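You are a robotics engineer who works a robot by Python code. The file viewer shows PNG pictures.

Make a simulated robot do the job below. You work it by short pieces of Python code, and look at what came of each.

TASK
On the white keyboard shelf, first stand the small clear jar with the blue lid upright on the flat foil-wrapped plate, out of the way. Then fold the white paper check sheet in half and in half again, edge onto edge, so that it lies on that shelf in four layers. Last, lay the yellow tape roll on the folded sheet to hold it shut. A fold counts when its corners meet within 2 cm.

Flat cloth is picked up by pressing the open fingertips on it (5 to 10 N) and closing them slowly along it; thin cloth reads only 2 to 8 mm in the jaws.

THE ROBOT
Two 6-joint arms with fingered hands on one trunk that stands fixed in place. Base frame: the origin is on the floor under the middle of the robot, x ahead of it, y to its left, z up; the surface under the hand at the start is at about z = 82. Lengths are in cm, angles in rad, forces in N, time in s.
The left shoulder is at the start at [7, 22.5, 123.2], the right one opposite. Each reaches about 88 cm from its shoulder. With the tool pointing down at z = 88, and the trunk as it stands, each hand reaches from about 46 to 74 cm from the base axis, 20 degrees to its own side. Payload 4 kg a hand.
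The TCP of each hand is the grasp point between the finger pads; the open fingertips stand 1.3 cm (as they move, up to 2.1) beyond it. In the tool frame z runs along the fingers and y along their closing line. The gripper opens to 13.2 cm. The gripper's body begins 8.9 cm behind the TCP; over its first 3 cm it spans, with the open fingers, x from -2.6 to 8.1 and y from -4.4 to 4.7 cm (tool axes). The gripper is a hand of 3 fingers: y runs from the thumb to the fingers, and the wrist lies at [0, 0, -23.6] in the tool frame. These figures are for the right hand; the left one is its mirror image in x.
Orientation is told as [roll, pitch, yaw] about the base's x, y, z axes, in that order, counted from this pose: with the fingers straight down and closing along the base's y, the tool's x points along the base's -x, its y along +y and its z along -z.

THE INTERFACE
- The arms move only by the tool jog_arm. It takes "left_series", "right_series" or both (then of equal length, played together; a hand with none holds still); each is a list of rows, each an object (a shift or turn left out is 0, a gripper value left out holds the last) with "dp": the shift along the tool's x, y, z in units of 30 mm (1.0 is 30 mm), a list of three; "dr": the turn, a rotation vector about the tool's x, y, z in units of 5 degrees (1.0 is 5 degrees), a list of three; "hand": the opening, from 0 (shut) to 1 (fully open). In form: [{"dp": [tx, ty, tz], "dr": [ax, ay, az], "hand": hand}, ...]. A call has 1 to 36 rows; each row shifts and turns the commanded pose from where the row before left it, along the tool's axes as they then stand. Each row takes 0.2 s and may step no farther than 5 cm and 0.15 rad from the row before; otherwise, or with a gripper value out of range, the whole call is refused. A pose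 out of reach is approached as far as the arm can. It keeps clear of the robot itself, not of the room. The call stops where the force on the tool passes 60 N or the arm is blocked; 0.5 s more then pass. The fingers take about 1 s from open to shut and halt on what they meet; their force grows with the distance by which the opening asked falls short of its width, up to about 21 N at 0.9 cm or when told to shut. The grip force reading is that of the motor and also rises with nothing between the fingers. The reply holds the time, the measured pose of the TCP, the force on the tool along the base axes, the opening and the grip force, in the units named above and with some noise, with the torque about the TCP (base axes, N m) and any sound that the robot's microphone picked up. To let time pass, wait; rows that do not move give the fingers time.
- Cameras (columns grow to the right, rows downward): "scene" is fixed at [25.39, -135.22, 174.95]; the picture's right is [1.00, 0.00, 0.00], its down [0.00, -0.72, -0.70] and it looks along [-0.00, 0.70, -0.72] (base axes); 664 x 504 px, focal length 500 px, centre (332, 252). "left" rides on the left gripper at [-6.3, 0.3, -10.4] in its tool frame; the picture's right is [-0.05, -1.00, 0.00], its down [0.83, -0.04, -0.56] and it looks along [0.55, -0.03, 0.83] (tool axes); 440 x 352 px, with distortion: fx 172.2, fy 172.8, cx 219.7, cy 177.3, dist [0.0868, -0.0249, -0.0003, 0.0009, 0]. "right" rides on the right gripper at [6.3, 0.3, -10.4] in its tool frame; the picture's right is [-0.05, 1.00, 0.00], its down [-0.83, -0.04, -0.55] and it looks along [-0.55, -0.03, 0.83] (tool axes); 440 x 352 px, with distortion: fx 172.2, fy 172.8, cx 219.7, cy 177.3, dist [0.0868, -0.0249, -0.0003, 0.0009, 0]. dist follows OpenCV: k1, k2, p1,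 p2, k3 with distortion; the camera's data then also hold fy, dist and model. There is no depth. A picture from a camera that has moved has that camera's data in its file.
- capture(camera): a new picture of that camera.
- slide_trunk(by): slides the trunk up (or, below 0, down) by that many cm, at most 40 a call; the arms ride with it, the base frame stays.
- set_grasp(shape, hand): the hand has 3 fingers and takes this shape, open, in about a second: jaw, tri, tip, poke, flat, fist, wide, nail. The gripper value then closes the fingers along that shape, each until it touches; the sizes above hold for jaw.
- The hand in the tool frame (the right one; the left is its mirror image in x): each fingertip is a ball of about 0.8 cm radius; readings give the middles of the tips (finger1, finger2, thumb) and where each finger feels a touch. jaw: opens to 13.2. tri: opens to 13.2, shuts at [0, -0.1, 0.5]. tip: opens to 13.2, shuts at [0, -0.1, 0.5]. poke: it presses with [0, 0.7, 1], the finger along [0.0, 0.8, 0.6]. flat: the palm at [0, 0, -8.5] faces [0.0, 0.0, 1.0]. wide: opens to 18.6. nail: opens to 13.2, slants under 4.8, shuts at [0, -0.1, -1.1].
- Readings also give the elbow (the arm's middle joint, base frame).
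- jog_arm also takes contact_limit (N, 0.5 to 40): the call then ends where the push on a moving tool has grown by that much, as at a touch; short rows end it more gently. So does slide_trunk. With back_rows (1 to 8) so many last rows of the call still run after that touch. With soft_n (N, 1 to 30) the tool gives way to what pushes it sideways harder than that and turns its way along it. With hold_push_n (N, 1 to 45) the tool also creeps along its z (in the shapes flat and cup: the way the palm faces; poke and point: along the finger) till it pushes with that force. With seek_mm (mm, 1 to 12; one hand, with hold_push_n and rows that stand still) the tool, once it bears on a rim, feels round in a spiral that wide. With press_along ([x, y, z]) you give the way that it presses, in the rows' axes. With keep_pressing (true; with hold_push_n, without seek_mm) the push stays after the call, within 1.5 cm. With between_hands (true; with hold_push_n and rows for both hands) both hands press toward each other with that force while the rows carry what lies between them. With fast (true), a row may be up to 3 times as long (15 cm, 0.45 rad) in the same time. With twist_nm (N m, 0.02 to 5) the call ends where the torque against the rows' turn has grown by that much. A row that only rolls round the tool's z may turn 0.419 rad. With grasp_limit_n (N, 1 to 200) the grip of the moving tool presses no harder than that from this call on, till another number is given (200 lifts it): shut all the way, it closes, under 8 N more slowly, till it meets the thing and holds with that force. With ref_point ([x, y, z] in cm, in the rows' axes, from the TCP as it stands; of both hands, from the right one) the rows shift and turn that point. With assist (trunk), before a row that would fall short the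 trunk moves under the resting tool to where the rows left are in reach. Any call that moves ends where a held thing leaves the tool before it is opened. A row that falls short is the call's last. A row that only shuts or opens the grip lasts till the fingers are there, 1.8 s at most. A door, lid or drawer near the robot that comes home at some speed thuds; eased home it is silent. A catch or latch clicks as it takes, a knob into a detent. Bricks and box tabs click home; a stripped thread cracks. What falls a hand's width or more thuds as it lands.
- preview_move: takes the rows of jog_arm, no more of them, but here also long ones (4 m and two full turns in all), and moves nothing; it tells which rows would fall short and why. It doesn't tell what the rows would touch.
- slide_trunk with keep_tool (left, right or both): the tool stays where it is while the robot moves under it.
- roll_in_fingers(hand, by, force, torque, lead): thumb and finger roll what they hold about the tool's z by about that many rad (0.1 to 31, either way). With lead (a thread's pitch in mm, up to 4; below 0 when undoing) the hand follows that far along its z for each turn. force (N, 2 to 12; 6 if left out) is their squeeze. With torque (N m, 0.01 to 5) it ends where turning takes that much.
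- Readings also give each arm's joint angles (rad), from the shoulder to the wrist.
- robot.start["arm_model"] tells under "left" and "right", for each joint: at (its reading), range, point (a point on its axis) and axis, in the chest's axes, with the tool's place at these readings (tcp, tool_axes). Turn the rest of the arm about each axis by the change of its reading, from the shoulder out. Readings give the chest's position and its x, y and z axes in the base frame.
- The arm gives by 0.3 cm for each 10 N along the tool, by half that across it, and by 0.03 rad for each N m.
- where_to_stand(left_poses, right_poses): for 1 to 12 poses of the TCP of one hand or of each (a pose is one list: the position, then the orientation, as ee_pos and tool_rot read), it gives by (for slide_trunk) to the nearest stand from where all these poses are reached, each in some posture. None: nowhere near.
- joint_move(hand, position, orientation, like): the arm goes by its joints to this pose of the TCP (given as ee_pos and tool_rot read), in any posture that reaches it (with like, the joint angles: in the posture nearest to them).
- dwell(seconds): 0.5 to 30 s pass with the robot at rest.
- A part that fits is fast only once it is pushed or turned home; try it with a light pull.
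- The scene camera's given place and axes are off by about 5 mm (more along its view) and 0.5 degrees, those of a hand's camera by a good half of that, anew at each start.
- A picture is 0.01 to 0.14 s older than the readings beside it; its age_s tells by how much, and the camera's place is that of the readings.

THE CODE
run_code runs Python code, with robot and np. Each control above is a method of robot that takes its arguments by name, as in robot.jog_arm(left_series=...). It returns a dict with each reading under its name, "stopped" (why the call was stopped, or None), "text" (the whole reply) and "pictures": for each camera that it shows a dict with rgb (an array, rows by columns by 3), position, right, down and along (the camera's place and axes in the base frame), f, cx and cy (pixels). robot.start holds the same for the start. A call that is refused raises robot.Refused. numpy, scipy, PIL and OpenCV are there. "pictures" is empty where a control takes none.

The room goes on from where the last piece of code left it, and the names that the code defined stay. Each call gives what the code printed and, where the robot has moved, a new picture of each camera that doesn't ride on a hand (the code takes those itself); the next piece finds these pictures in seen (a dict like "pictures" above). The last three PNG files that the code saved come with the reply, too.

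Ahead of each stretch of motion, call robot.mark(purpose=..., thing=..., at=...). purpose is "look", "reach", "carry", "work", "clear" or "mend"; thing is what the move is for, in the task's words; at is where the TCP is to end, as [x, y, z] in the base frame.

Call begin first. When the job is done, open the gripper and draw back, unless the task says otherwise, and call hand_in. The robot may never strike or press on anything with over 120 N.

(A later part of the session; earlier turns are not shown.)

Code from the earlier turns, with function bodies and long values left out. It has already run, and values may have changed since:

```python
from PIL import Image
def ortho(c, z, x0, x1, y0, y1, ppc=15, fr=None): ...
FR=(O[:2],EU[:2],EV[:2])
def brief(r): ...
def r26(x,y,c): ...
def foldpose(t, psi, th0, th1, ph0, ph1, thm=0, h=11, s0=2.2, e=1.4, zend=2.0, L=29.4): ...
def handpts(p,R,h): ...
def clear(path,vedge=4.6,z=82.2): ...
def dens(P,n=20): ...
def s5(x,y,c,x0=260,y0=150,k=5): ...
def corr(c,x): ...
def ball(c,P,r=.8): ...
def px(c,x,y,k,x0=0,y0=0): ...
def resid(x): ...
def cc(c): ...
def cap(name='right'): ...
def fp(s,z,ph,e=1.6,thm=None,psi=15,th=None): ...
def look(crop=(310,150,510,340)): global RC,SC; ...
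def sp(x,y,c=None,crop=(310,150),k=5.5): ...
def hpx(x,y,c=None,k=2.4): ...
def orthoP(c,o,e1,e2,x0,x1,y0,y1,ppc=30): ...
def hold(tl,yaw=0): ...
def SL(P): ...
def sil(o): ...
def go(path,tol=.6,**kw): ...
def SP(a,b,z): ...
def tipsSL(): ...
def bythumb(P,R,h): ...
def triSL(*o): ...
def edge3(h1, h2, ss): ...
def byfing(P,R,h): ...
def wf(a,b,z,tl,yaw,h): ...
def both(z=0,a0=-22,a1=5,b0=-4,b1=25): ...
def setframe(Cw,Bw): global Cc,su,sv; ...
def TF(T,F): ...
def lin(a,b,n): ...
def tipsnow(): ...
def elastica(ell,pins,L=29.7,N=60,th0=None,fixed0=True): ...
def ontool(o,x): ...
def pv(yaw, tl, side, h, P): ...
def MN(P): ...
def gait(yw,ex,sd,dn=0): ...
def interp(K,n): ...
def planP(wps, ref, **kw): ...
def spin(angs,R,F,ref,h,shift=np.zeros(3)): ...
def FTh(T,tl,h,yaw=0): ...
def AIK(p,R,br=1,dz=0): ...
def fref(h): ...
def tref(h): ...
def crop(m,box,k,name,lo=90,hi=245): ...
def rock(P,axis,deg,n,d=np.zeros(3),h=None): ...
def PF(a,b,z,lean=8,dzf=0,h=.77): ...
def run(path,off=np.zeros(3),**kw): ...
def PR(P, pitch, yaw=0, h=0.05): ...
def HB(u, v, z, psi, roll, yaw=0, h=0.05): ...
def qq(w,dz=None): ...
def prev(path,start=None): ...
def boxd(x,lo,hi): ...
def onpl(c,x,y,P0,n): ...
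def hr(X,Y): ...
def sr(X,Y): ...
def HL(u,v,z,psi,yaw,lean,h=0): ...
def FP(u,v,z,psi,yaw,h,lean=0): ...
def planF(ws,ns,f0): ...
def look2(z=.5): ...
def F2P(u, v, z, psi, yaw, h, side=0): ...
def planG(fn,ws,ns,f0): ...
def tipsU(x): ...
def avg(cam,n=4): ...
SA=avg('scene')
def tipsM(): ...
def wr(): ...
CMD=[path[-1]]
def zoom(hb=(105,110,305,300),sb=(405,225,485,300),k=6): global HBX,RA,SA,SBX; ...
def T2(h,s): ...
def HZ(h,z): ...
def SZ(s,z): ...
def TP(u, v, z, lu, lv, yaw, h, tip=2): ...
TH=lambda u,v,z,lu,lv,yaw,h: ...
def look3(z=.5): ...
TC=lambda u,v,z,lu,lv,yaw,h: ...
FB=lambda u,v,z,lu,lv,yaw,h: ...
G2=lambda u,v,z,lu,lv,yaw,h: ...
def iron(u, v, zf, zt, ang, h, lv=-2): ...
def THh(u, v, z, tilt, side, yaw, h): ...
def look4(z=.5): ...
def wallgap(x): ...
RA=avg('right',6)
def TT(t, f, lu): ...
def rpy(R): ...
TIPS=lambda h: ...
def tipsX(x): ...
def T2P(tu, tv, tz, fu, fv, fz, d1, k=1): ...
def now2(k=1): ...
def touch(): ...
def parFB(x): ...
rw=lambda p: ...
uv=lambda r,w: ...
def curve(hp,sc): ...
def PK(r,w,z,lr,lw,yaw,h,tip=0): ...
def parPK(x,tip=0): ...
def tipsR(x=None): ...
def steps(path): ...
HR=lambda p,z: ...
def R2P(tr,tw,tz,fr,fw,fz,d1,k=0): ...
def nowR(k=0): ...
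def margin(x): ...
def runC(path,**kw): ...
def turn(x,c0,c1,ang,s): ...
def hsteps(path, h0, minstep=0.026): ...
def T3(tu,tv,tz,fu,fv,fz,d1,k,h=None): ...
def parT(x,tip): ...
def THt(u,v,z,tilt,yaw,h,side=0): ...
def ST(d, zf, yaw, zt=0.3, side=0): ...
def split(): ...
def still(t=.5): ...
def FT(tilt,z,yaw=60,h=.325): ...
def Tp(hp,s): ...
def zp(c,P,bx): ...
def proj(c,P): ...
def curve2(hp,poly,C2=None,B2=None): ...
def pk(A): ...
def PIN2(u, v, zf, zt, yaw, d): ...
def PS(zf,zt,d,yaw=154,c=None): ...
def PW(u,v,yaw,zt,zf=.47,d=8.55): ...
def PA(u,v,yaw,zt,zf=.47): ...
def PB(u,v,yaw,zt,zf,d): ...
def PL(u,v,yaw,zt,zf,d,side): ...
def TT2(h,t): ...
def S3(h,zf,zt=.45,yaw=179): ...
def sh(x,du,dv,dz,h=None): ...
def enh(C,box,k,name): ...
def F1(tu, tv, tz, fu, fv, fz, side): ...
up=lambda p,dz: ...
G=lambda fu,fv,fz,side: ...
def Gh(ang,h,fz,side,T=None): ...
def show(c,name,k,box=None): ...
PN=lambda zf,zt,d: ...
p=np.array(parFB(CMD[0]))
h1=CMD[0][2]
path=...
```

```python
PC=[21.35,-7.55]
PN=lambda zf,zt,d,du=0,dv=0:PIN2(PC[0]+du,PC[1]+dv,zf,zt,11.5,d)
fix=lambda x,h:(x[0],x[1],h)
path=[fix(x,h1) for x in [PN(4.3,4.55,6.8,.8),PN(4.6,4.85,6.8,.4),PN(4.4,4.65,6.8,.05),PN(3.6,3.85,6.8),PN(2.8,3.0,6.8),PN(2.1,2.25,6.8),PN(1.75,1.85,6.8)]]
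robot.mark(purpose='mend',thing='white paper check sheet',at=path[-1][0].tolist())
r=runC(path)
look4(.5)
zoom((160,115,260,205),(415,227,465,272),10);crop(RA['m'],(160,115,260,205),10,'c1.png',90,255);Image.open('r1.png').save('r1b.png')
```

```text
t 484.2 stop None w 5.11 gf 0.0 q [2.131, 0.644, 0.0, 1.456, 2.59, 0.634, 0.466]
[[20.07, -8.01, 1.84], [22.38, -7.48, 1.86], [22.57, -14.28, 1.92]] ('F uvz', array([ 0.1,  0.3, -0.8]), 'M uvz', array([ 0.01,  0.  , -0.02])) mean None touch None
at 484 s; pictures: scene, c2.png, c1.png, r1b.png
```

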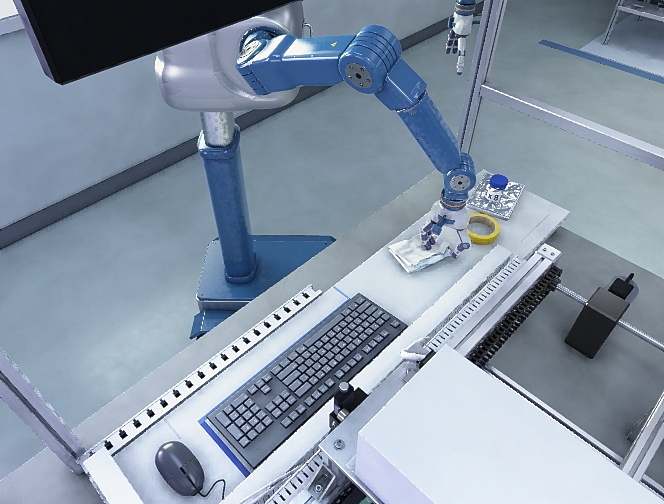

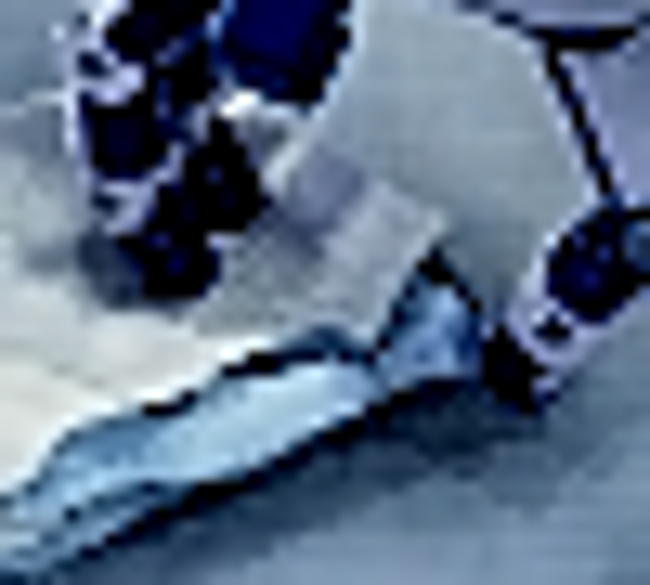

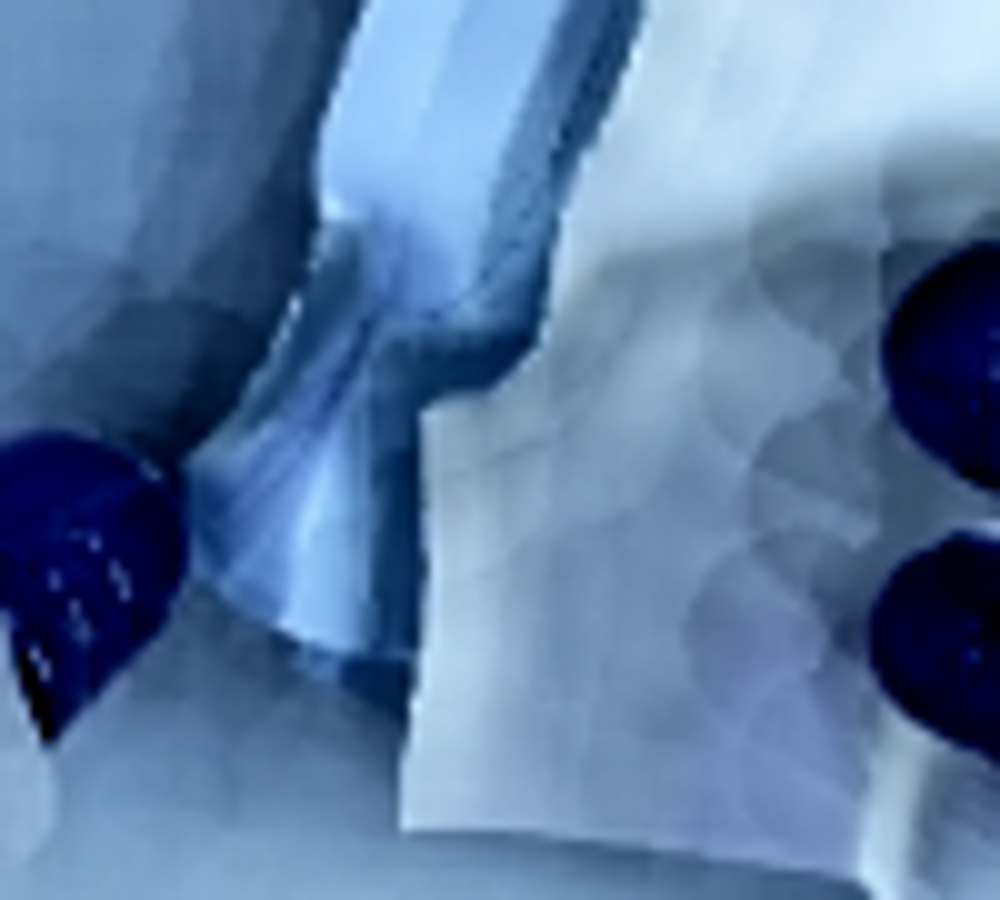

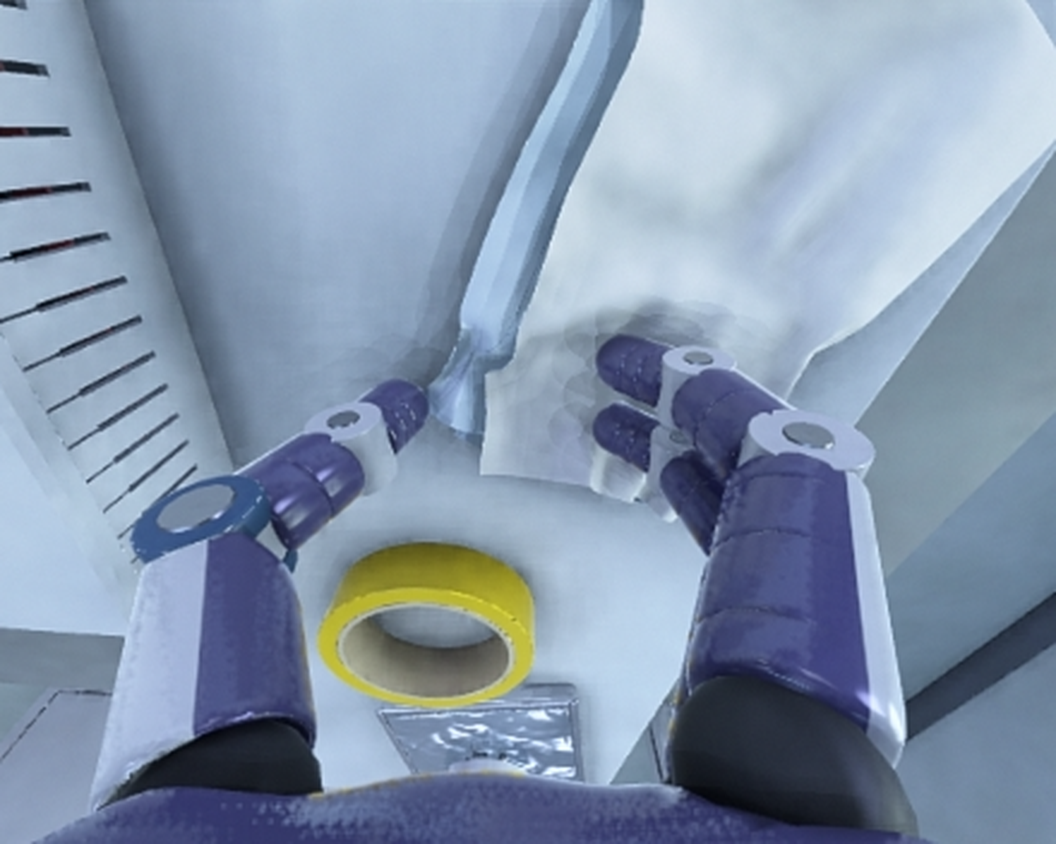

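```python
path=[PN(1.5,1.7,6.05),PN(1.25,1.55,6.05)]
path[1]=fix(path[1],path[0][2])
r=runC(path)
look4(.5)
zoom((160,115,260,205),(415,227,465,272),10);crop(RA['m'],(160,115,260,205),10,'c1.png',90,255);Image.open('r1.png').save('r1b.png')
```

```text
t 485.2 stop None w 3.76 gf 5.3 q [2.147, 0.654, 0.0, 1.506, 2.512, 0.576, 0.541]
[[20.19, -8.33, 1.51], [22.64, -7.91, 1.48], [22.51, -12.95, 1.89]] ('F uvz', array([ 0.4, -0.3,  0.3]), 'M uvz', array([0.  , 0.01, 0.  ])) mean None touch None
at 485 s; pictures: scene, c2.png, c1.png, r1b.png
```

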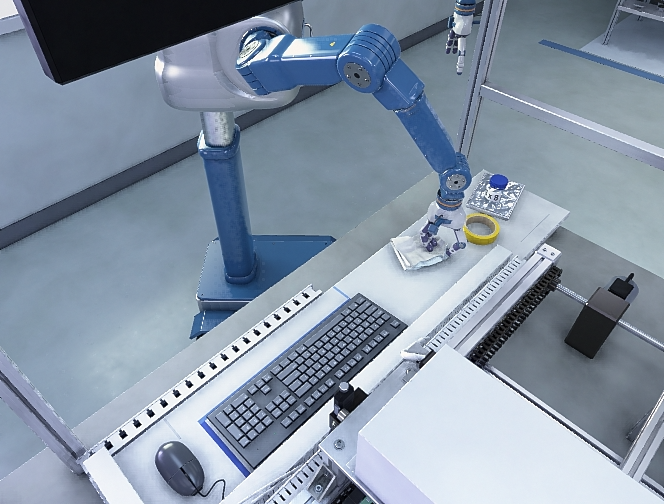

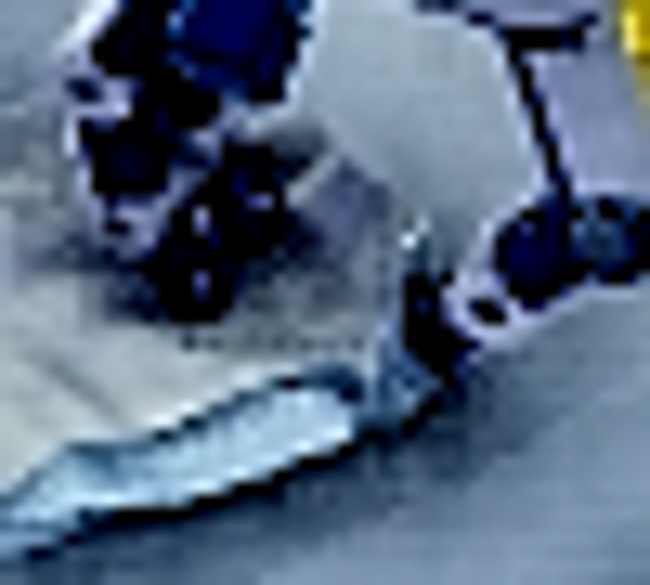

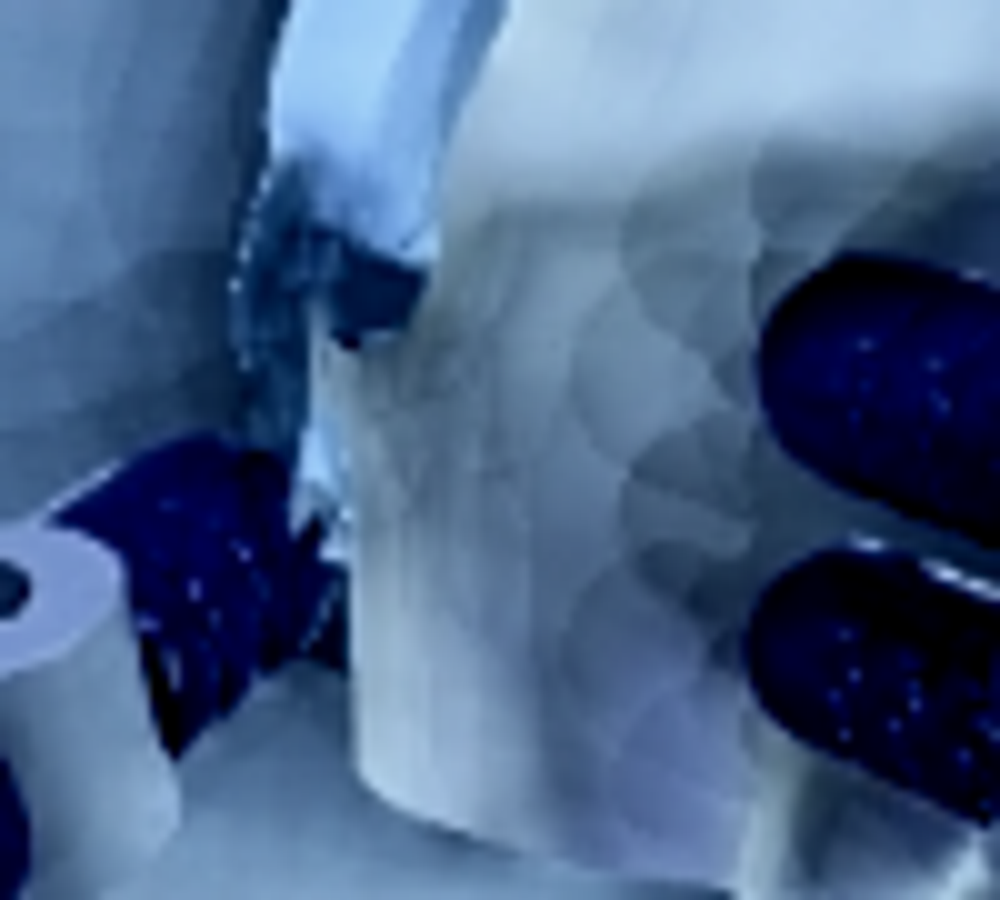

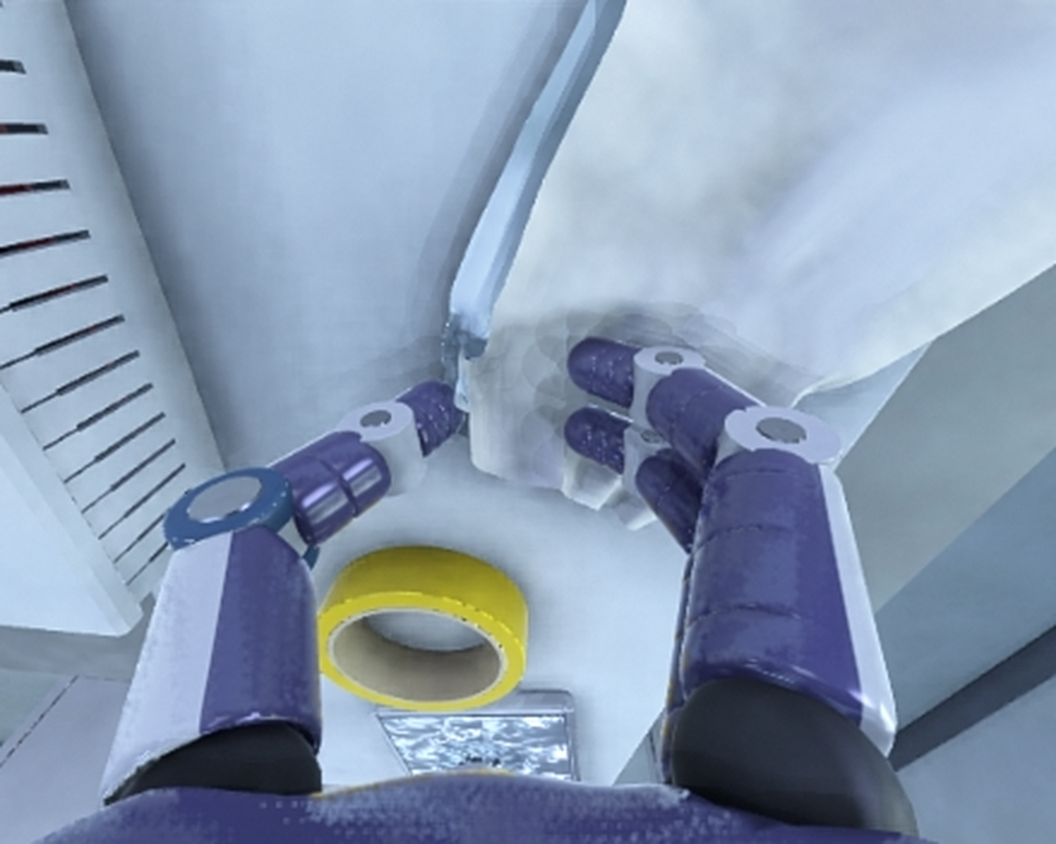

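```python
still(.5)
zoom((170,135,230,200),(425,235,465,272),15);crop(RA['m'],(170,135,230,200),15,'c1.png',40,235);enh(SA,(432,238,460,268),26,'e3.png')
```

```text
t 485.9 w 3.27 [[1.1, 2.53, 0.51], [-1.16, 2.42, 0.47], [0.03, -2.4, 0.49]]
[[20.37, -8.37, 1.39], [22.6, -8.01, 1.43], [22.42, -12.97, 1.59]] ('F uvz', array([-0.4, -0.1,  0.6]), 'M uvz', array([-0.02, -0.01, -0.01])) fingers -0.2 thumb 0.8
at 486 s; pictures: scene, c2.png, c1.png, e3.png
```

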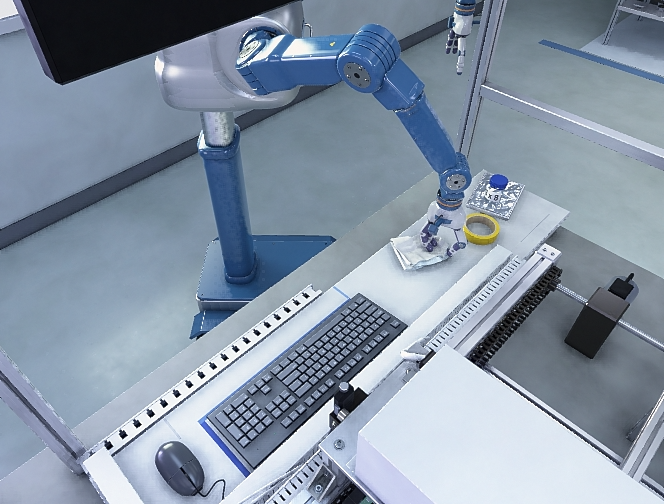

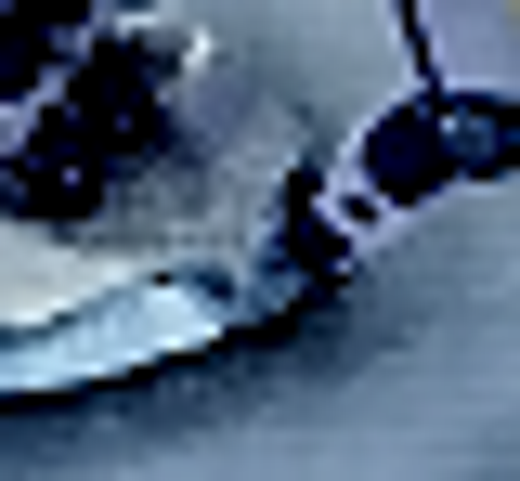

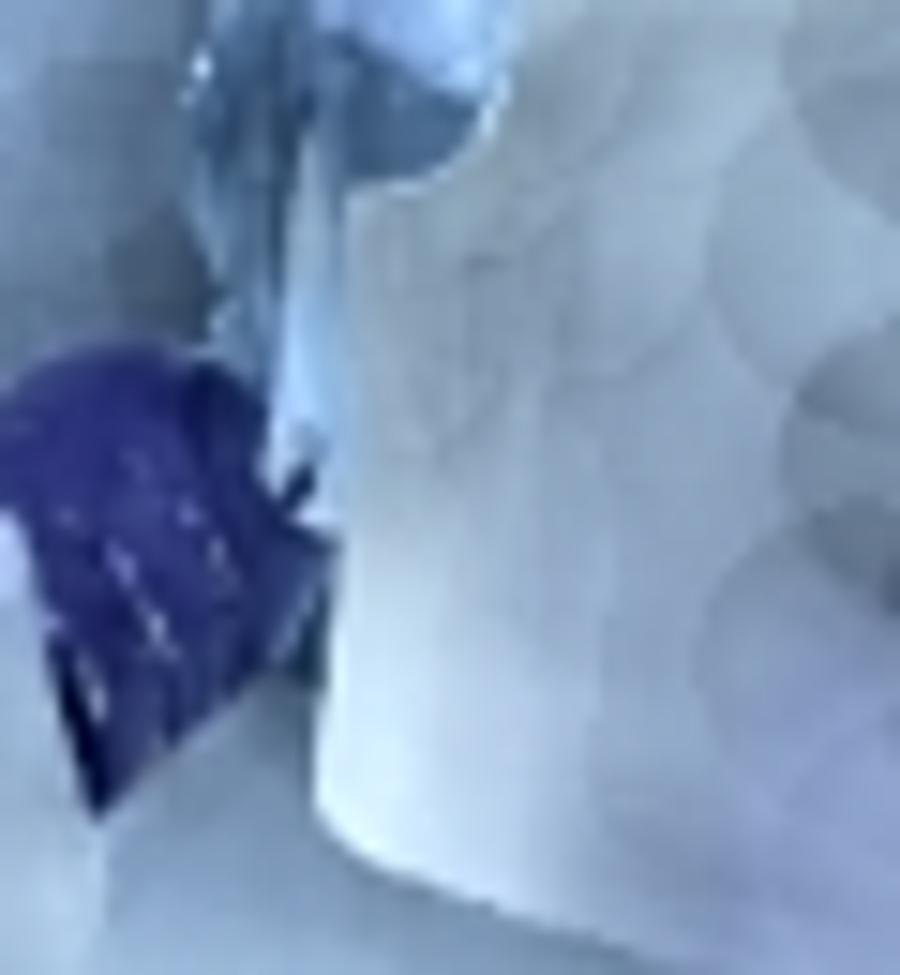

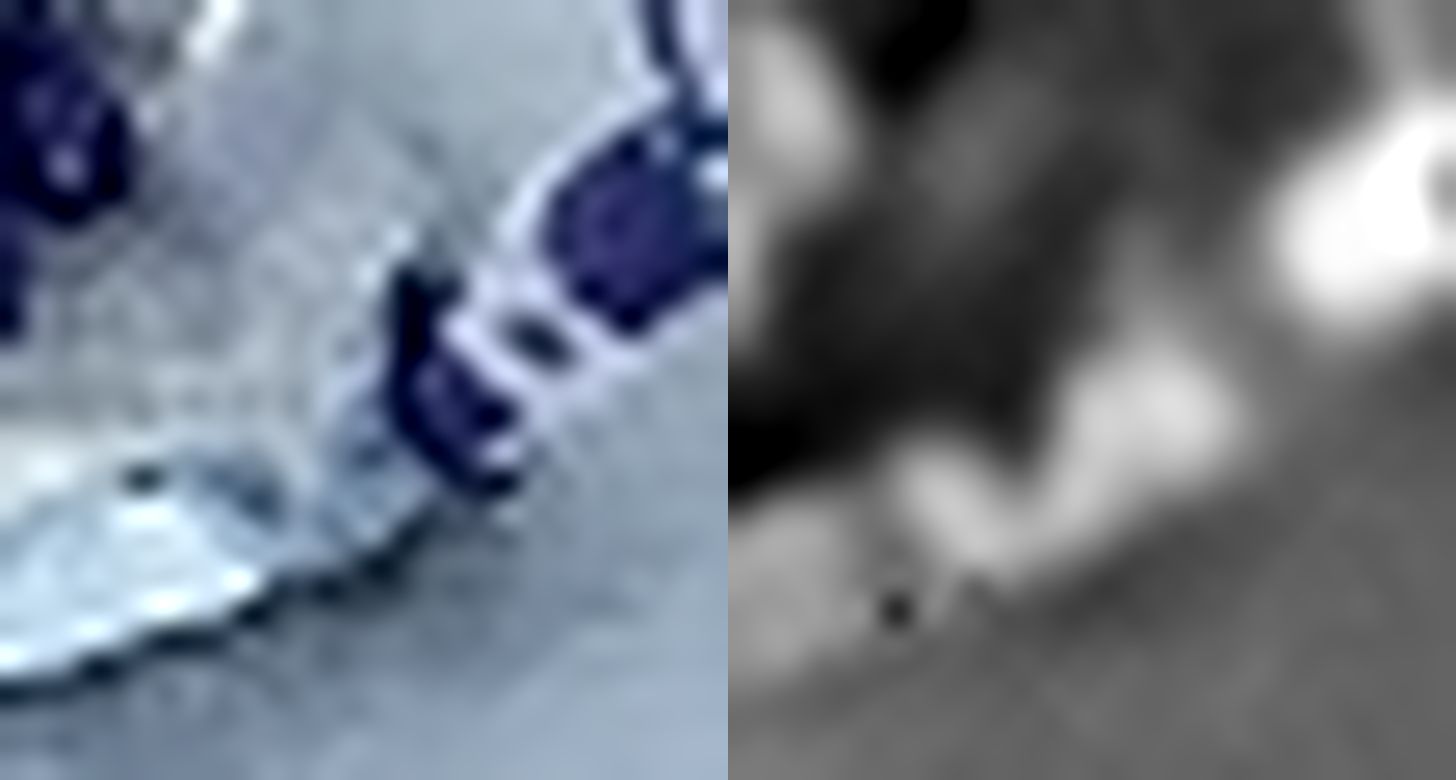

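```python
h2=CMD[0][2]
path=[fix(PN(1.15,1.25,6.05),h2),fix(PN(1.05,.95,6.05),h2),fix(PN(1.0,.82,6.05),h2)]
print([margin(x) for x in path])
r=runC(path)
look4(.5)
zoom((160,115,260,205),(425,235,465,272),10);crop(RA['m'],(160,115,260,205),10,'c1.png',40,240);Image.open('r1.png').save('r1b.png')
```

```text
[(0.27, 2.59), (0.2, 2.66), (0.18, 2.68)]
t 486.8 stop None w 3.26 gf 0.7 q [2.084, 0.627, 0.0, 1.401, 2.688, 0.679, 0.394]
[[20.19, -8.36, 0.85], [22.56, -8.05, 0.99], [22.34, -13.01, 0.77]] ('F uvz', array([ 0.1, -1.3,  1.1]), 'M uvz', array([ 0.04,  0.02, -0.02])) mean None touch None
at 487 s; pictures: scene, c2.png, c1.png, r1b.png
```

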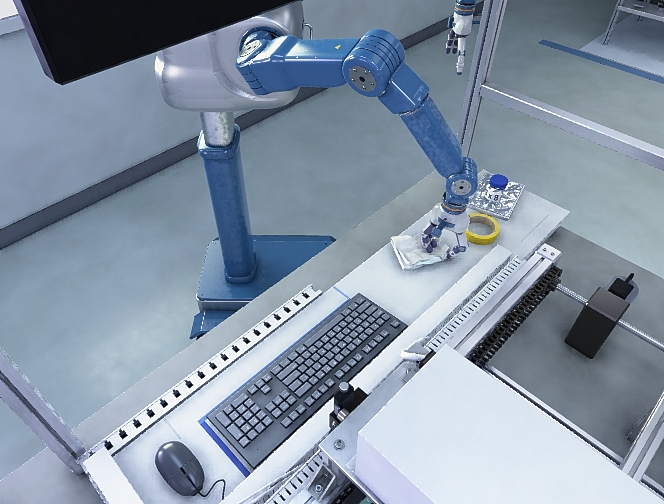

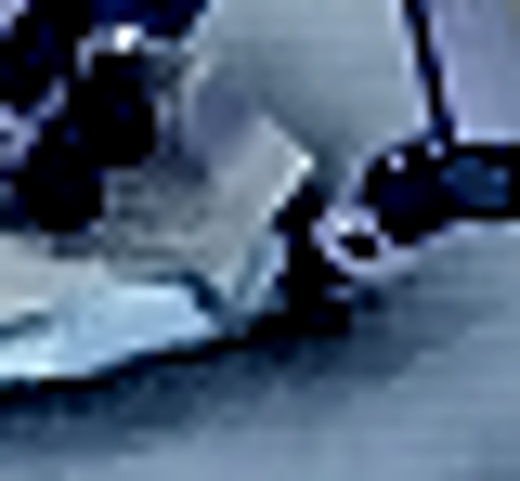

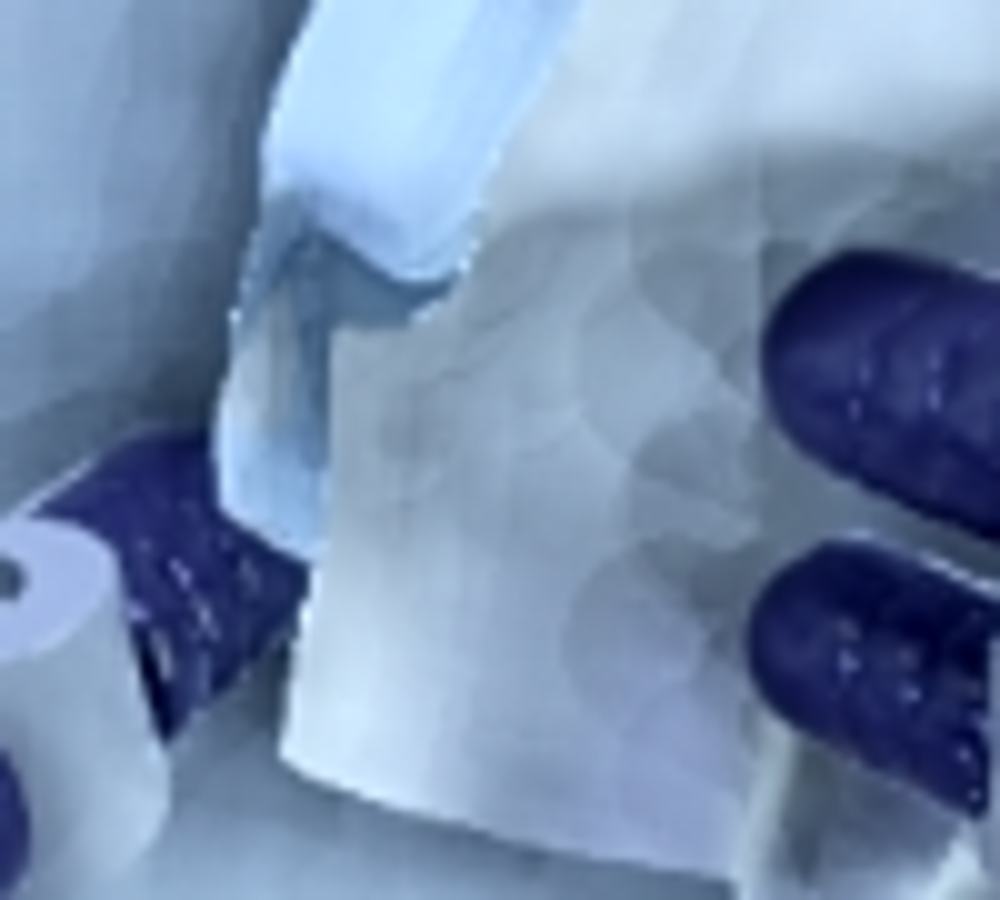

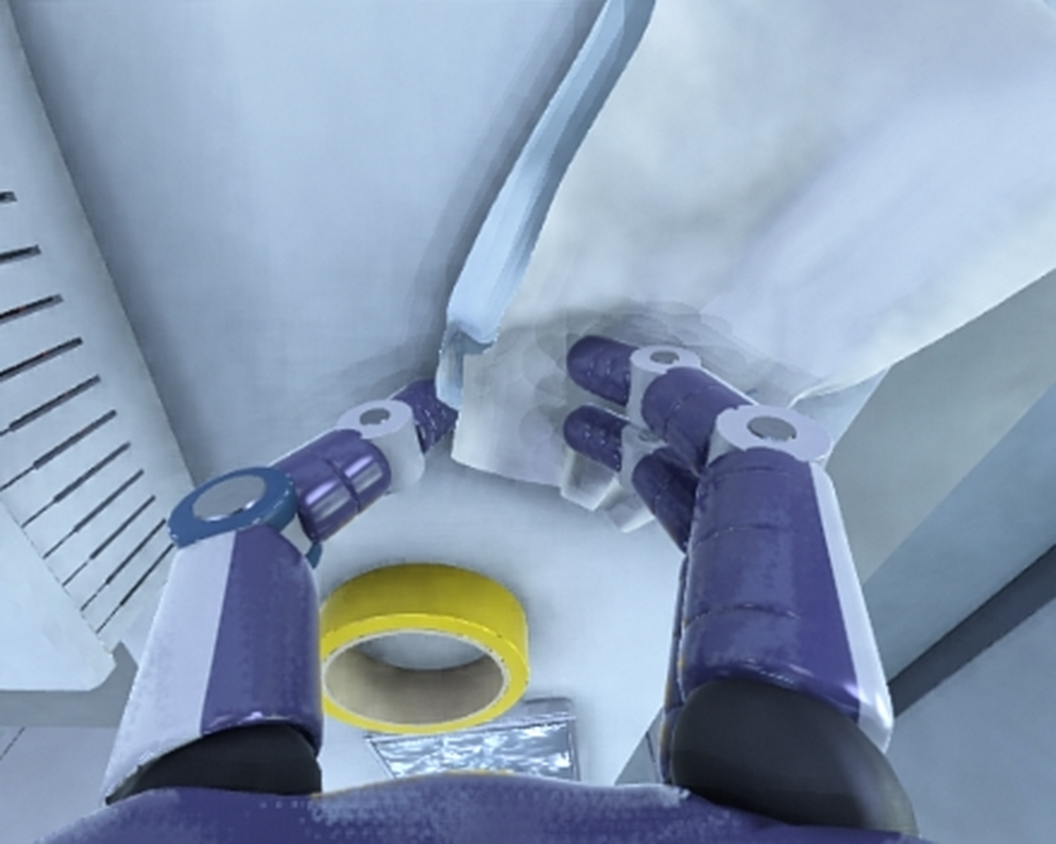

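```python
hh=PN(1,1,7.0)[2]
path=[fix(x,hh) for x in [PN(1.05,.95,7.0,0,-.5),PN(1.1,1.05,7.0,0,-.7),PN(1.6,1.6,7.0,0,-.8),PN(2.8,2.9,7.0,0,-.8),PN(4.2,4.4,7.0,0,-.8),PN(4.9,5.1,7.0,0,-.8)]]
print([margin(x)[0] for x in path],[wallgap(fix(x,hh+.23)) for x in path])
robot.mark(purpose='clear',thing='white paper check sheet',at=path[-1][0].tolist())
r=runC(path)
look4(.5)
zoom((170,100,270,190),(415,227,465,272),10);crop(RA['m'],(170,100,270,190),10,'c1.png',80,255);Image.open('r1.png').save('r1b.png')
```

```text
[0.17, 0.17, 0.19, 0.25, 0.3, 0.32] [2.49, 2.3, 2.21, 2.23, 2.25, 3.6]
t 488.4 stop None w 5.22 gf 0.1 q [2.21, 0.667, 0.0, 1.463, 2.546, 0.689, 0.489]
[[20.04, -8.86, 4.92], [22.5, -8.51, 4.94], [22.65, -15.38, 5.14]] ('F uvz', array([-0.1, -0.4, -0.1]), 'M uvz', array([-0.04, -0.02,  0.  ])) mean None touch None
at 488 s; pictures: scene, c2.png, c1.png, r1b.png
```

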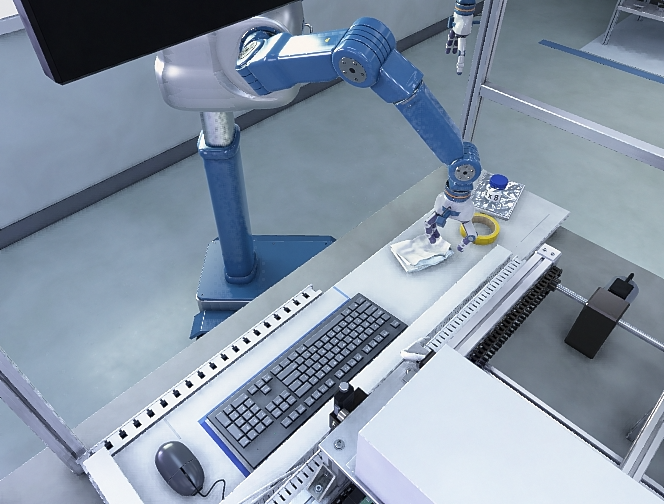

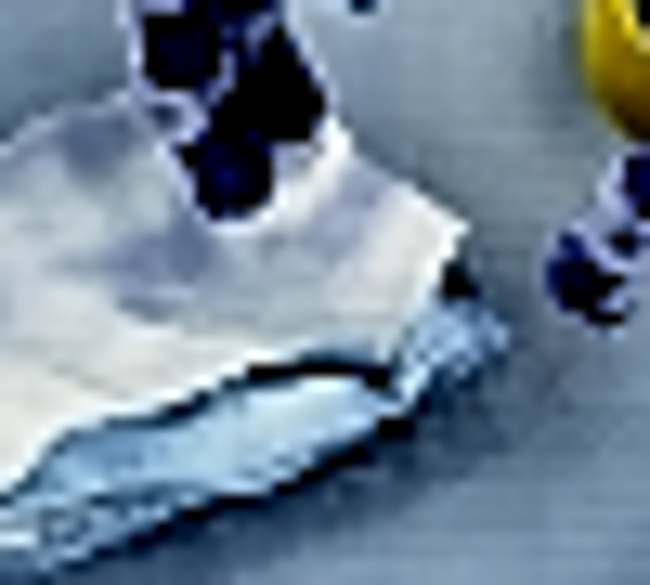

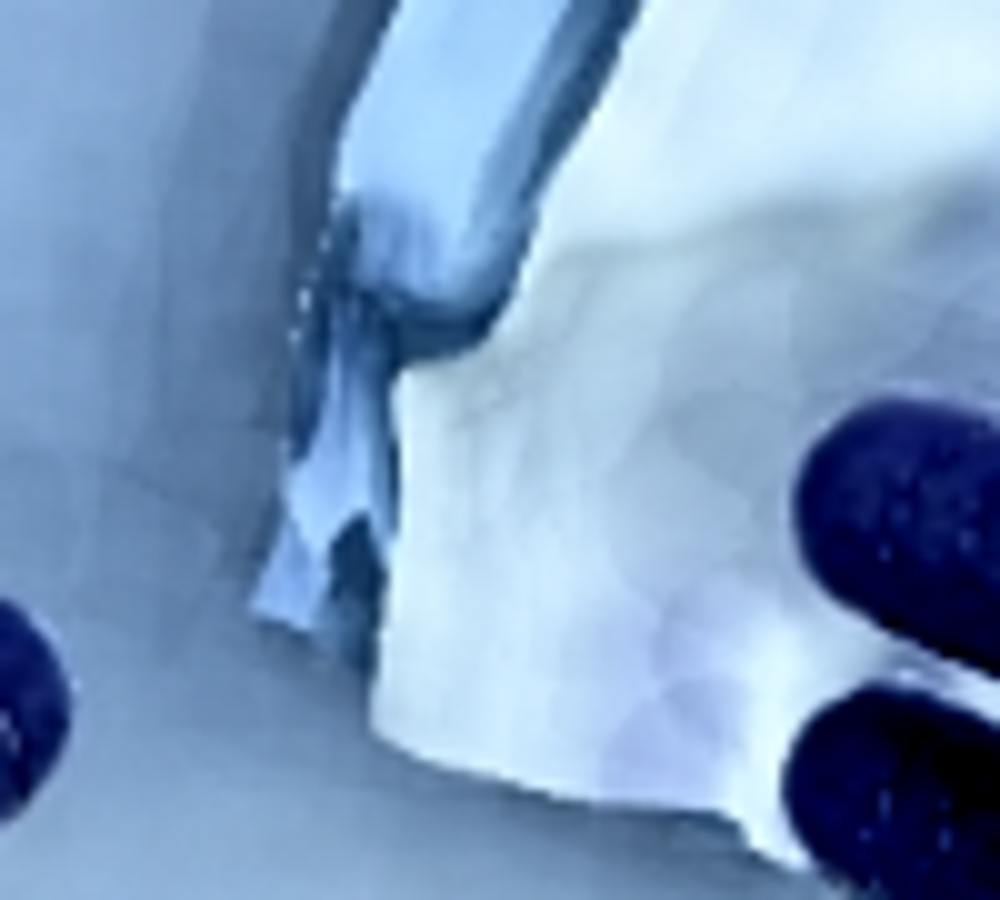

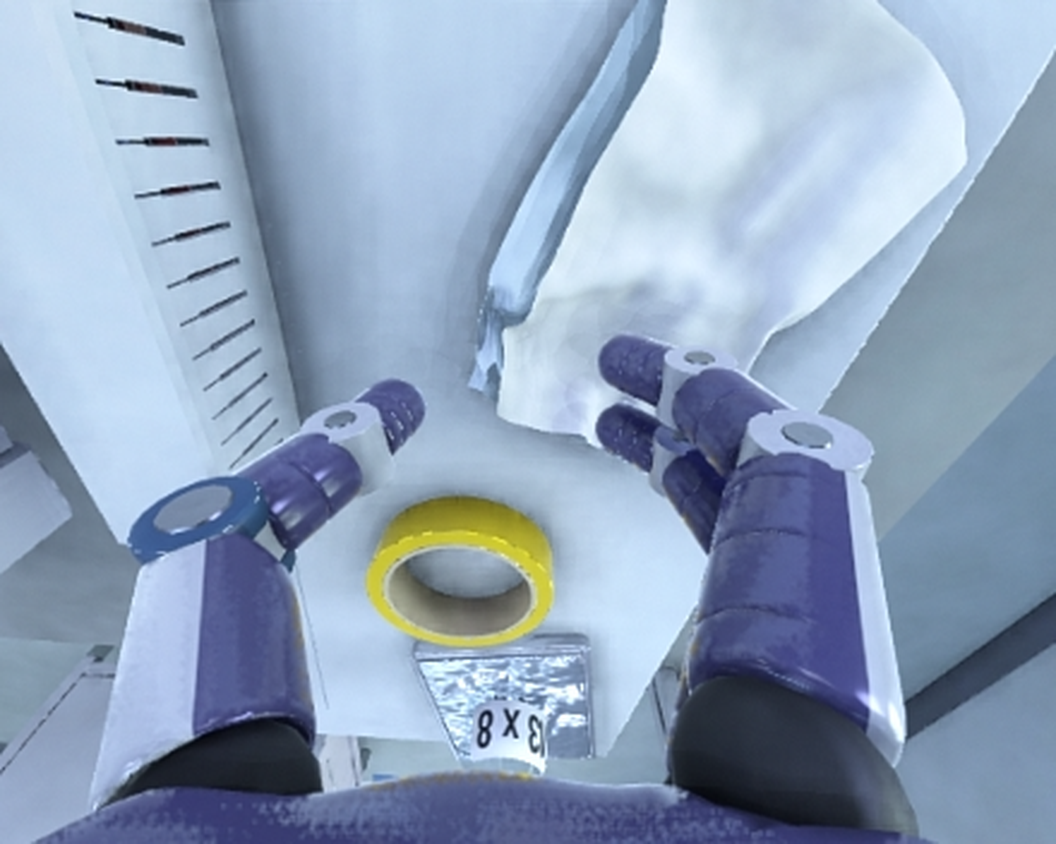

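```python
for n,h,s in [('A',(250,605),(505,340)),('D',(375,735),(467,230)),('crest',(360,510),(440,310)),('Dp',(322,560),(470,325)),('hr',(400,372),(390,368))]: print(n,T2(h,s))
for n,h in [('A',(250,605)),('Dp',(322,560)),('crest',(360,510)),('D',(375,735)),('base',(385,560))]:
    print(n,[HZ(h,z).tolist() for z in (1,1.5,2,2.5,3,3.5,4)])
enh(RA,(186,125,226,182),16,'e1.png');enh(SA,(436,238,460,264),28,'e3.png')
```

```text
A (array([ 23.1, -13.5,   1.9]), 0.15)
D (array([ 23. , -12.3,   4.1]), 0.1)
crest (array([ 21.6, -12.7,   3.1]), 0.02)
Dp (array([ 22.5, -13. ,   2.2]), 0.03)
hr (array([ 20.7, -12.4,   1.9]), 0.08)
A [[23.8, -13.7], [23.5, -13.7], [23.2, -13.6], [22.9, -13.6], [22.6, -13.5], [22.4, -13.5], [22.1, -13.4]]
Dp [[23.2, -13.1], [22.9, -13.0], [22.6, -13.0], [22.4, -13.0], [22.1, -12.9], [21.8, -12.9], [21.6, -12.9]]
crest [[22.6, -12.7], [22.3, -12.7], [22.1, -12.7], [21.8, -12.7], [21.6, -12.7], [21.4, -12.6], [21.1, -12.6]]
D [[25.1, -12.3], [24.8, -12.3], [24.4, -12.3], [24.1, -12.3], [23.8, -12.3], [23.4, -12.3], [23.1, -12.3]]
base [[23.1, -12.5], [22.8, -12.4], [22.5, -12.4], [22.3, -12.4], [22.0, -12.4], [21.8, -12.4], [21.5, -12.4]]
at 488 s; pictures: e1.png, e3.png
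```

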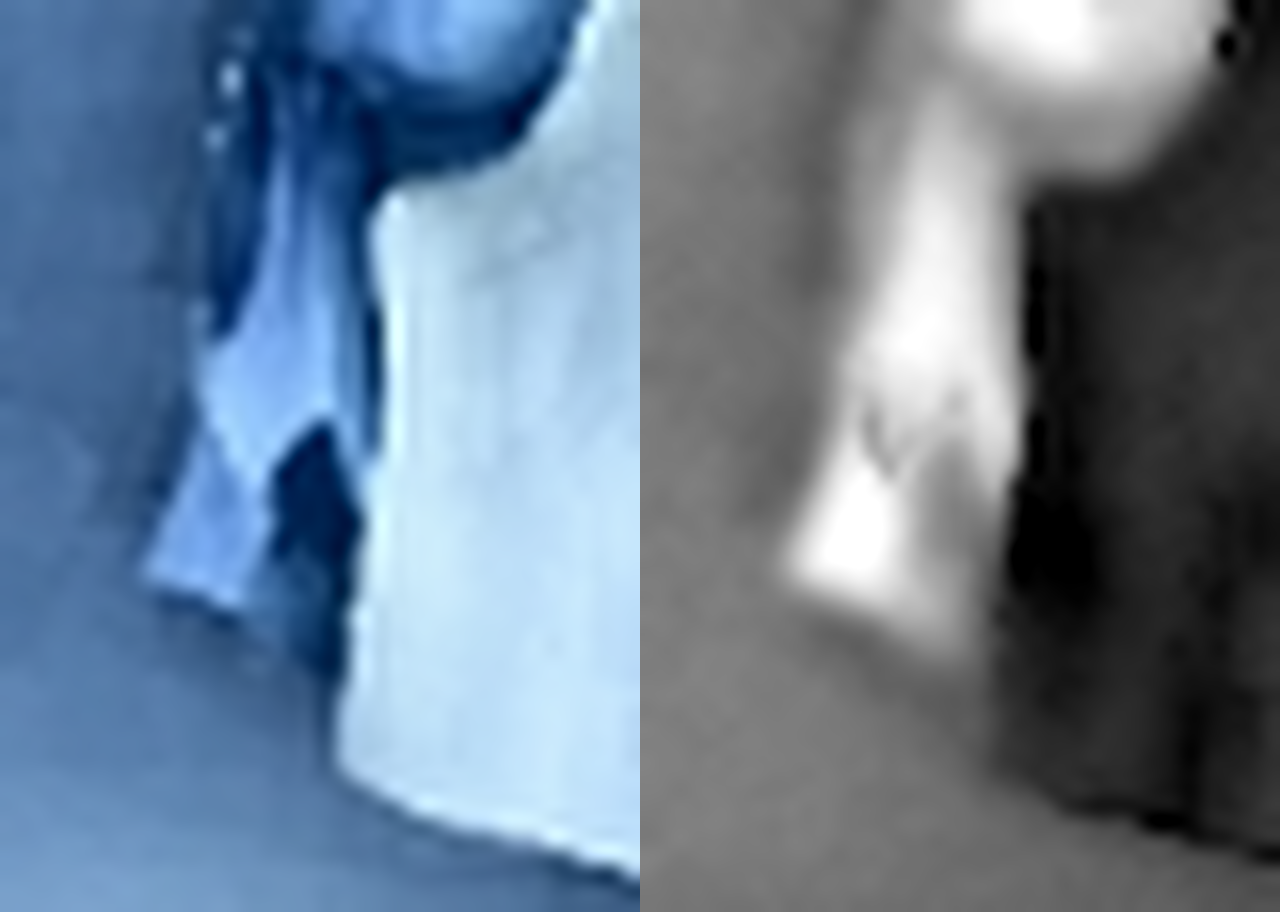

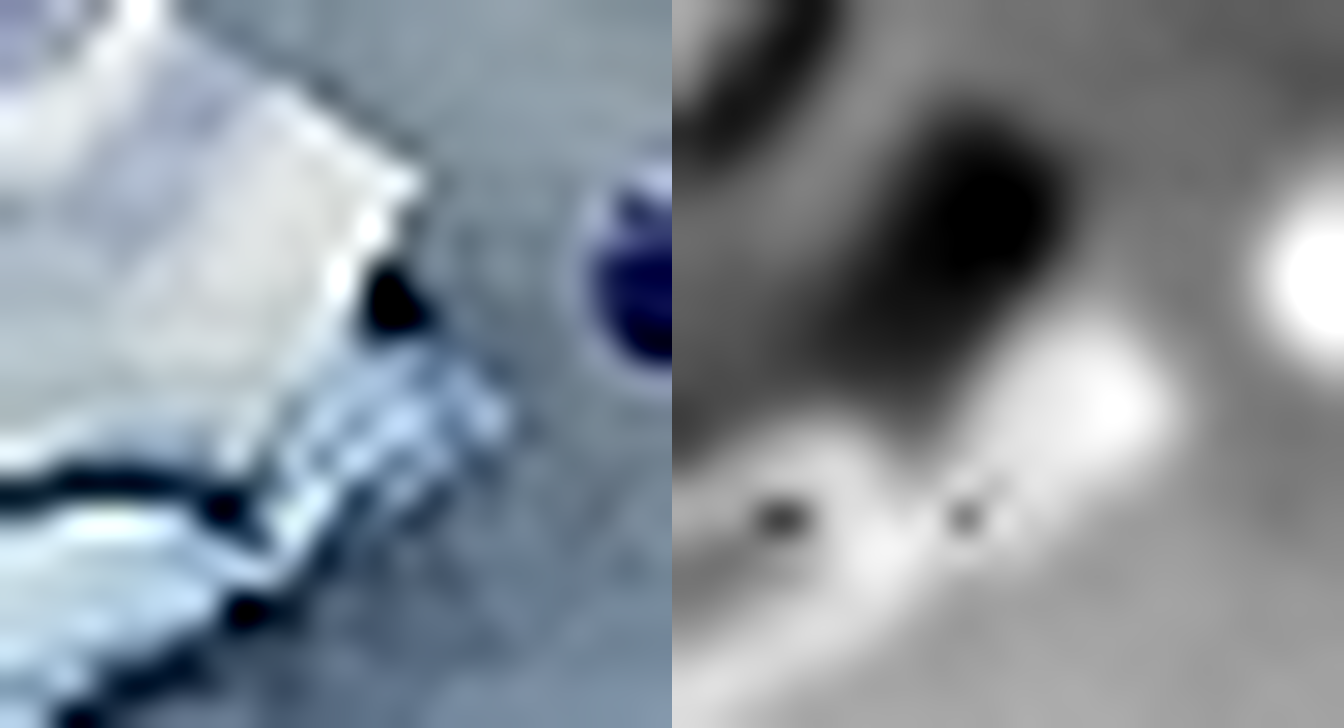

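```python
SA=avg('scene');RA=avg('right')
def orth(C,z,u0,u1,v0,v1,k):
    c=dict(C);c['rgb']=np.clip(C['m'],0,255).astype(np.uint8);return ortho(c,82.15+z,u0,u1,v0,v1,k,FR)
Image.fromarray(orth(SA,2.4,6,58,-26,4,22)).save('o1.png')
Image.fromarray(orth(RA,2.4,6,58,-26,4,22)).save('o2.png')
Image.fromarray(orth(SA,0.3,6,58,-26,4,22)).save('o3.png')
```

```text
at 488 s; pictures: o1.png, o2.png, o3.png
```

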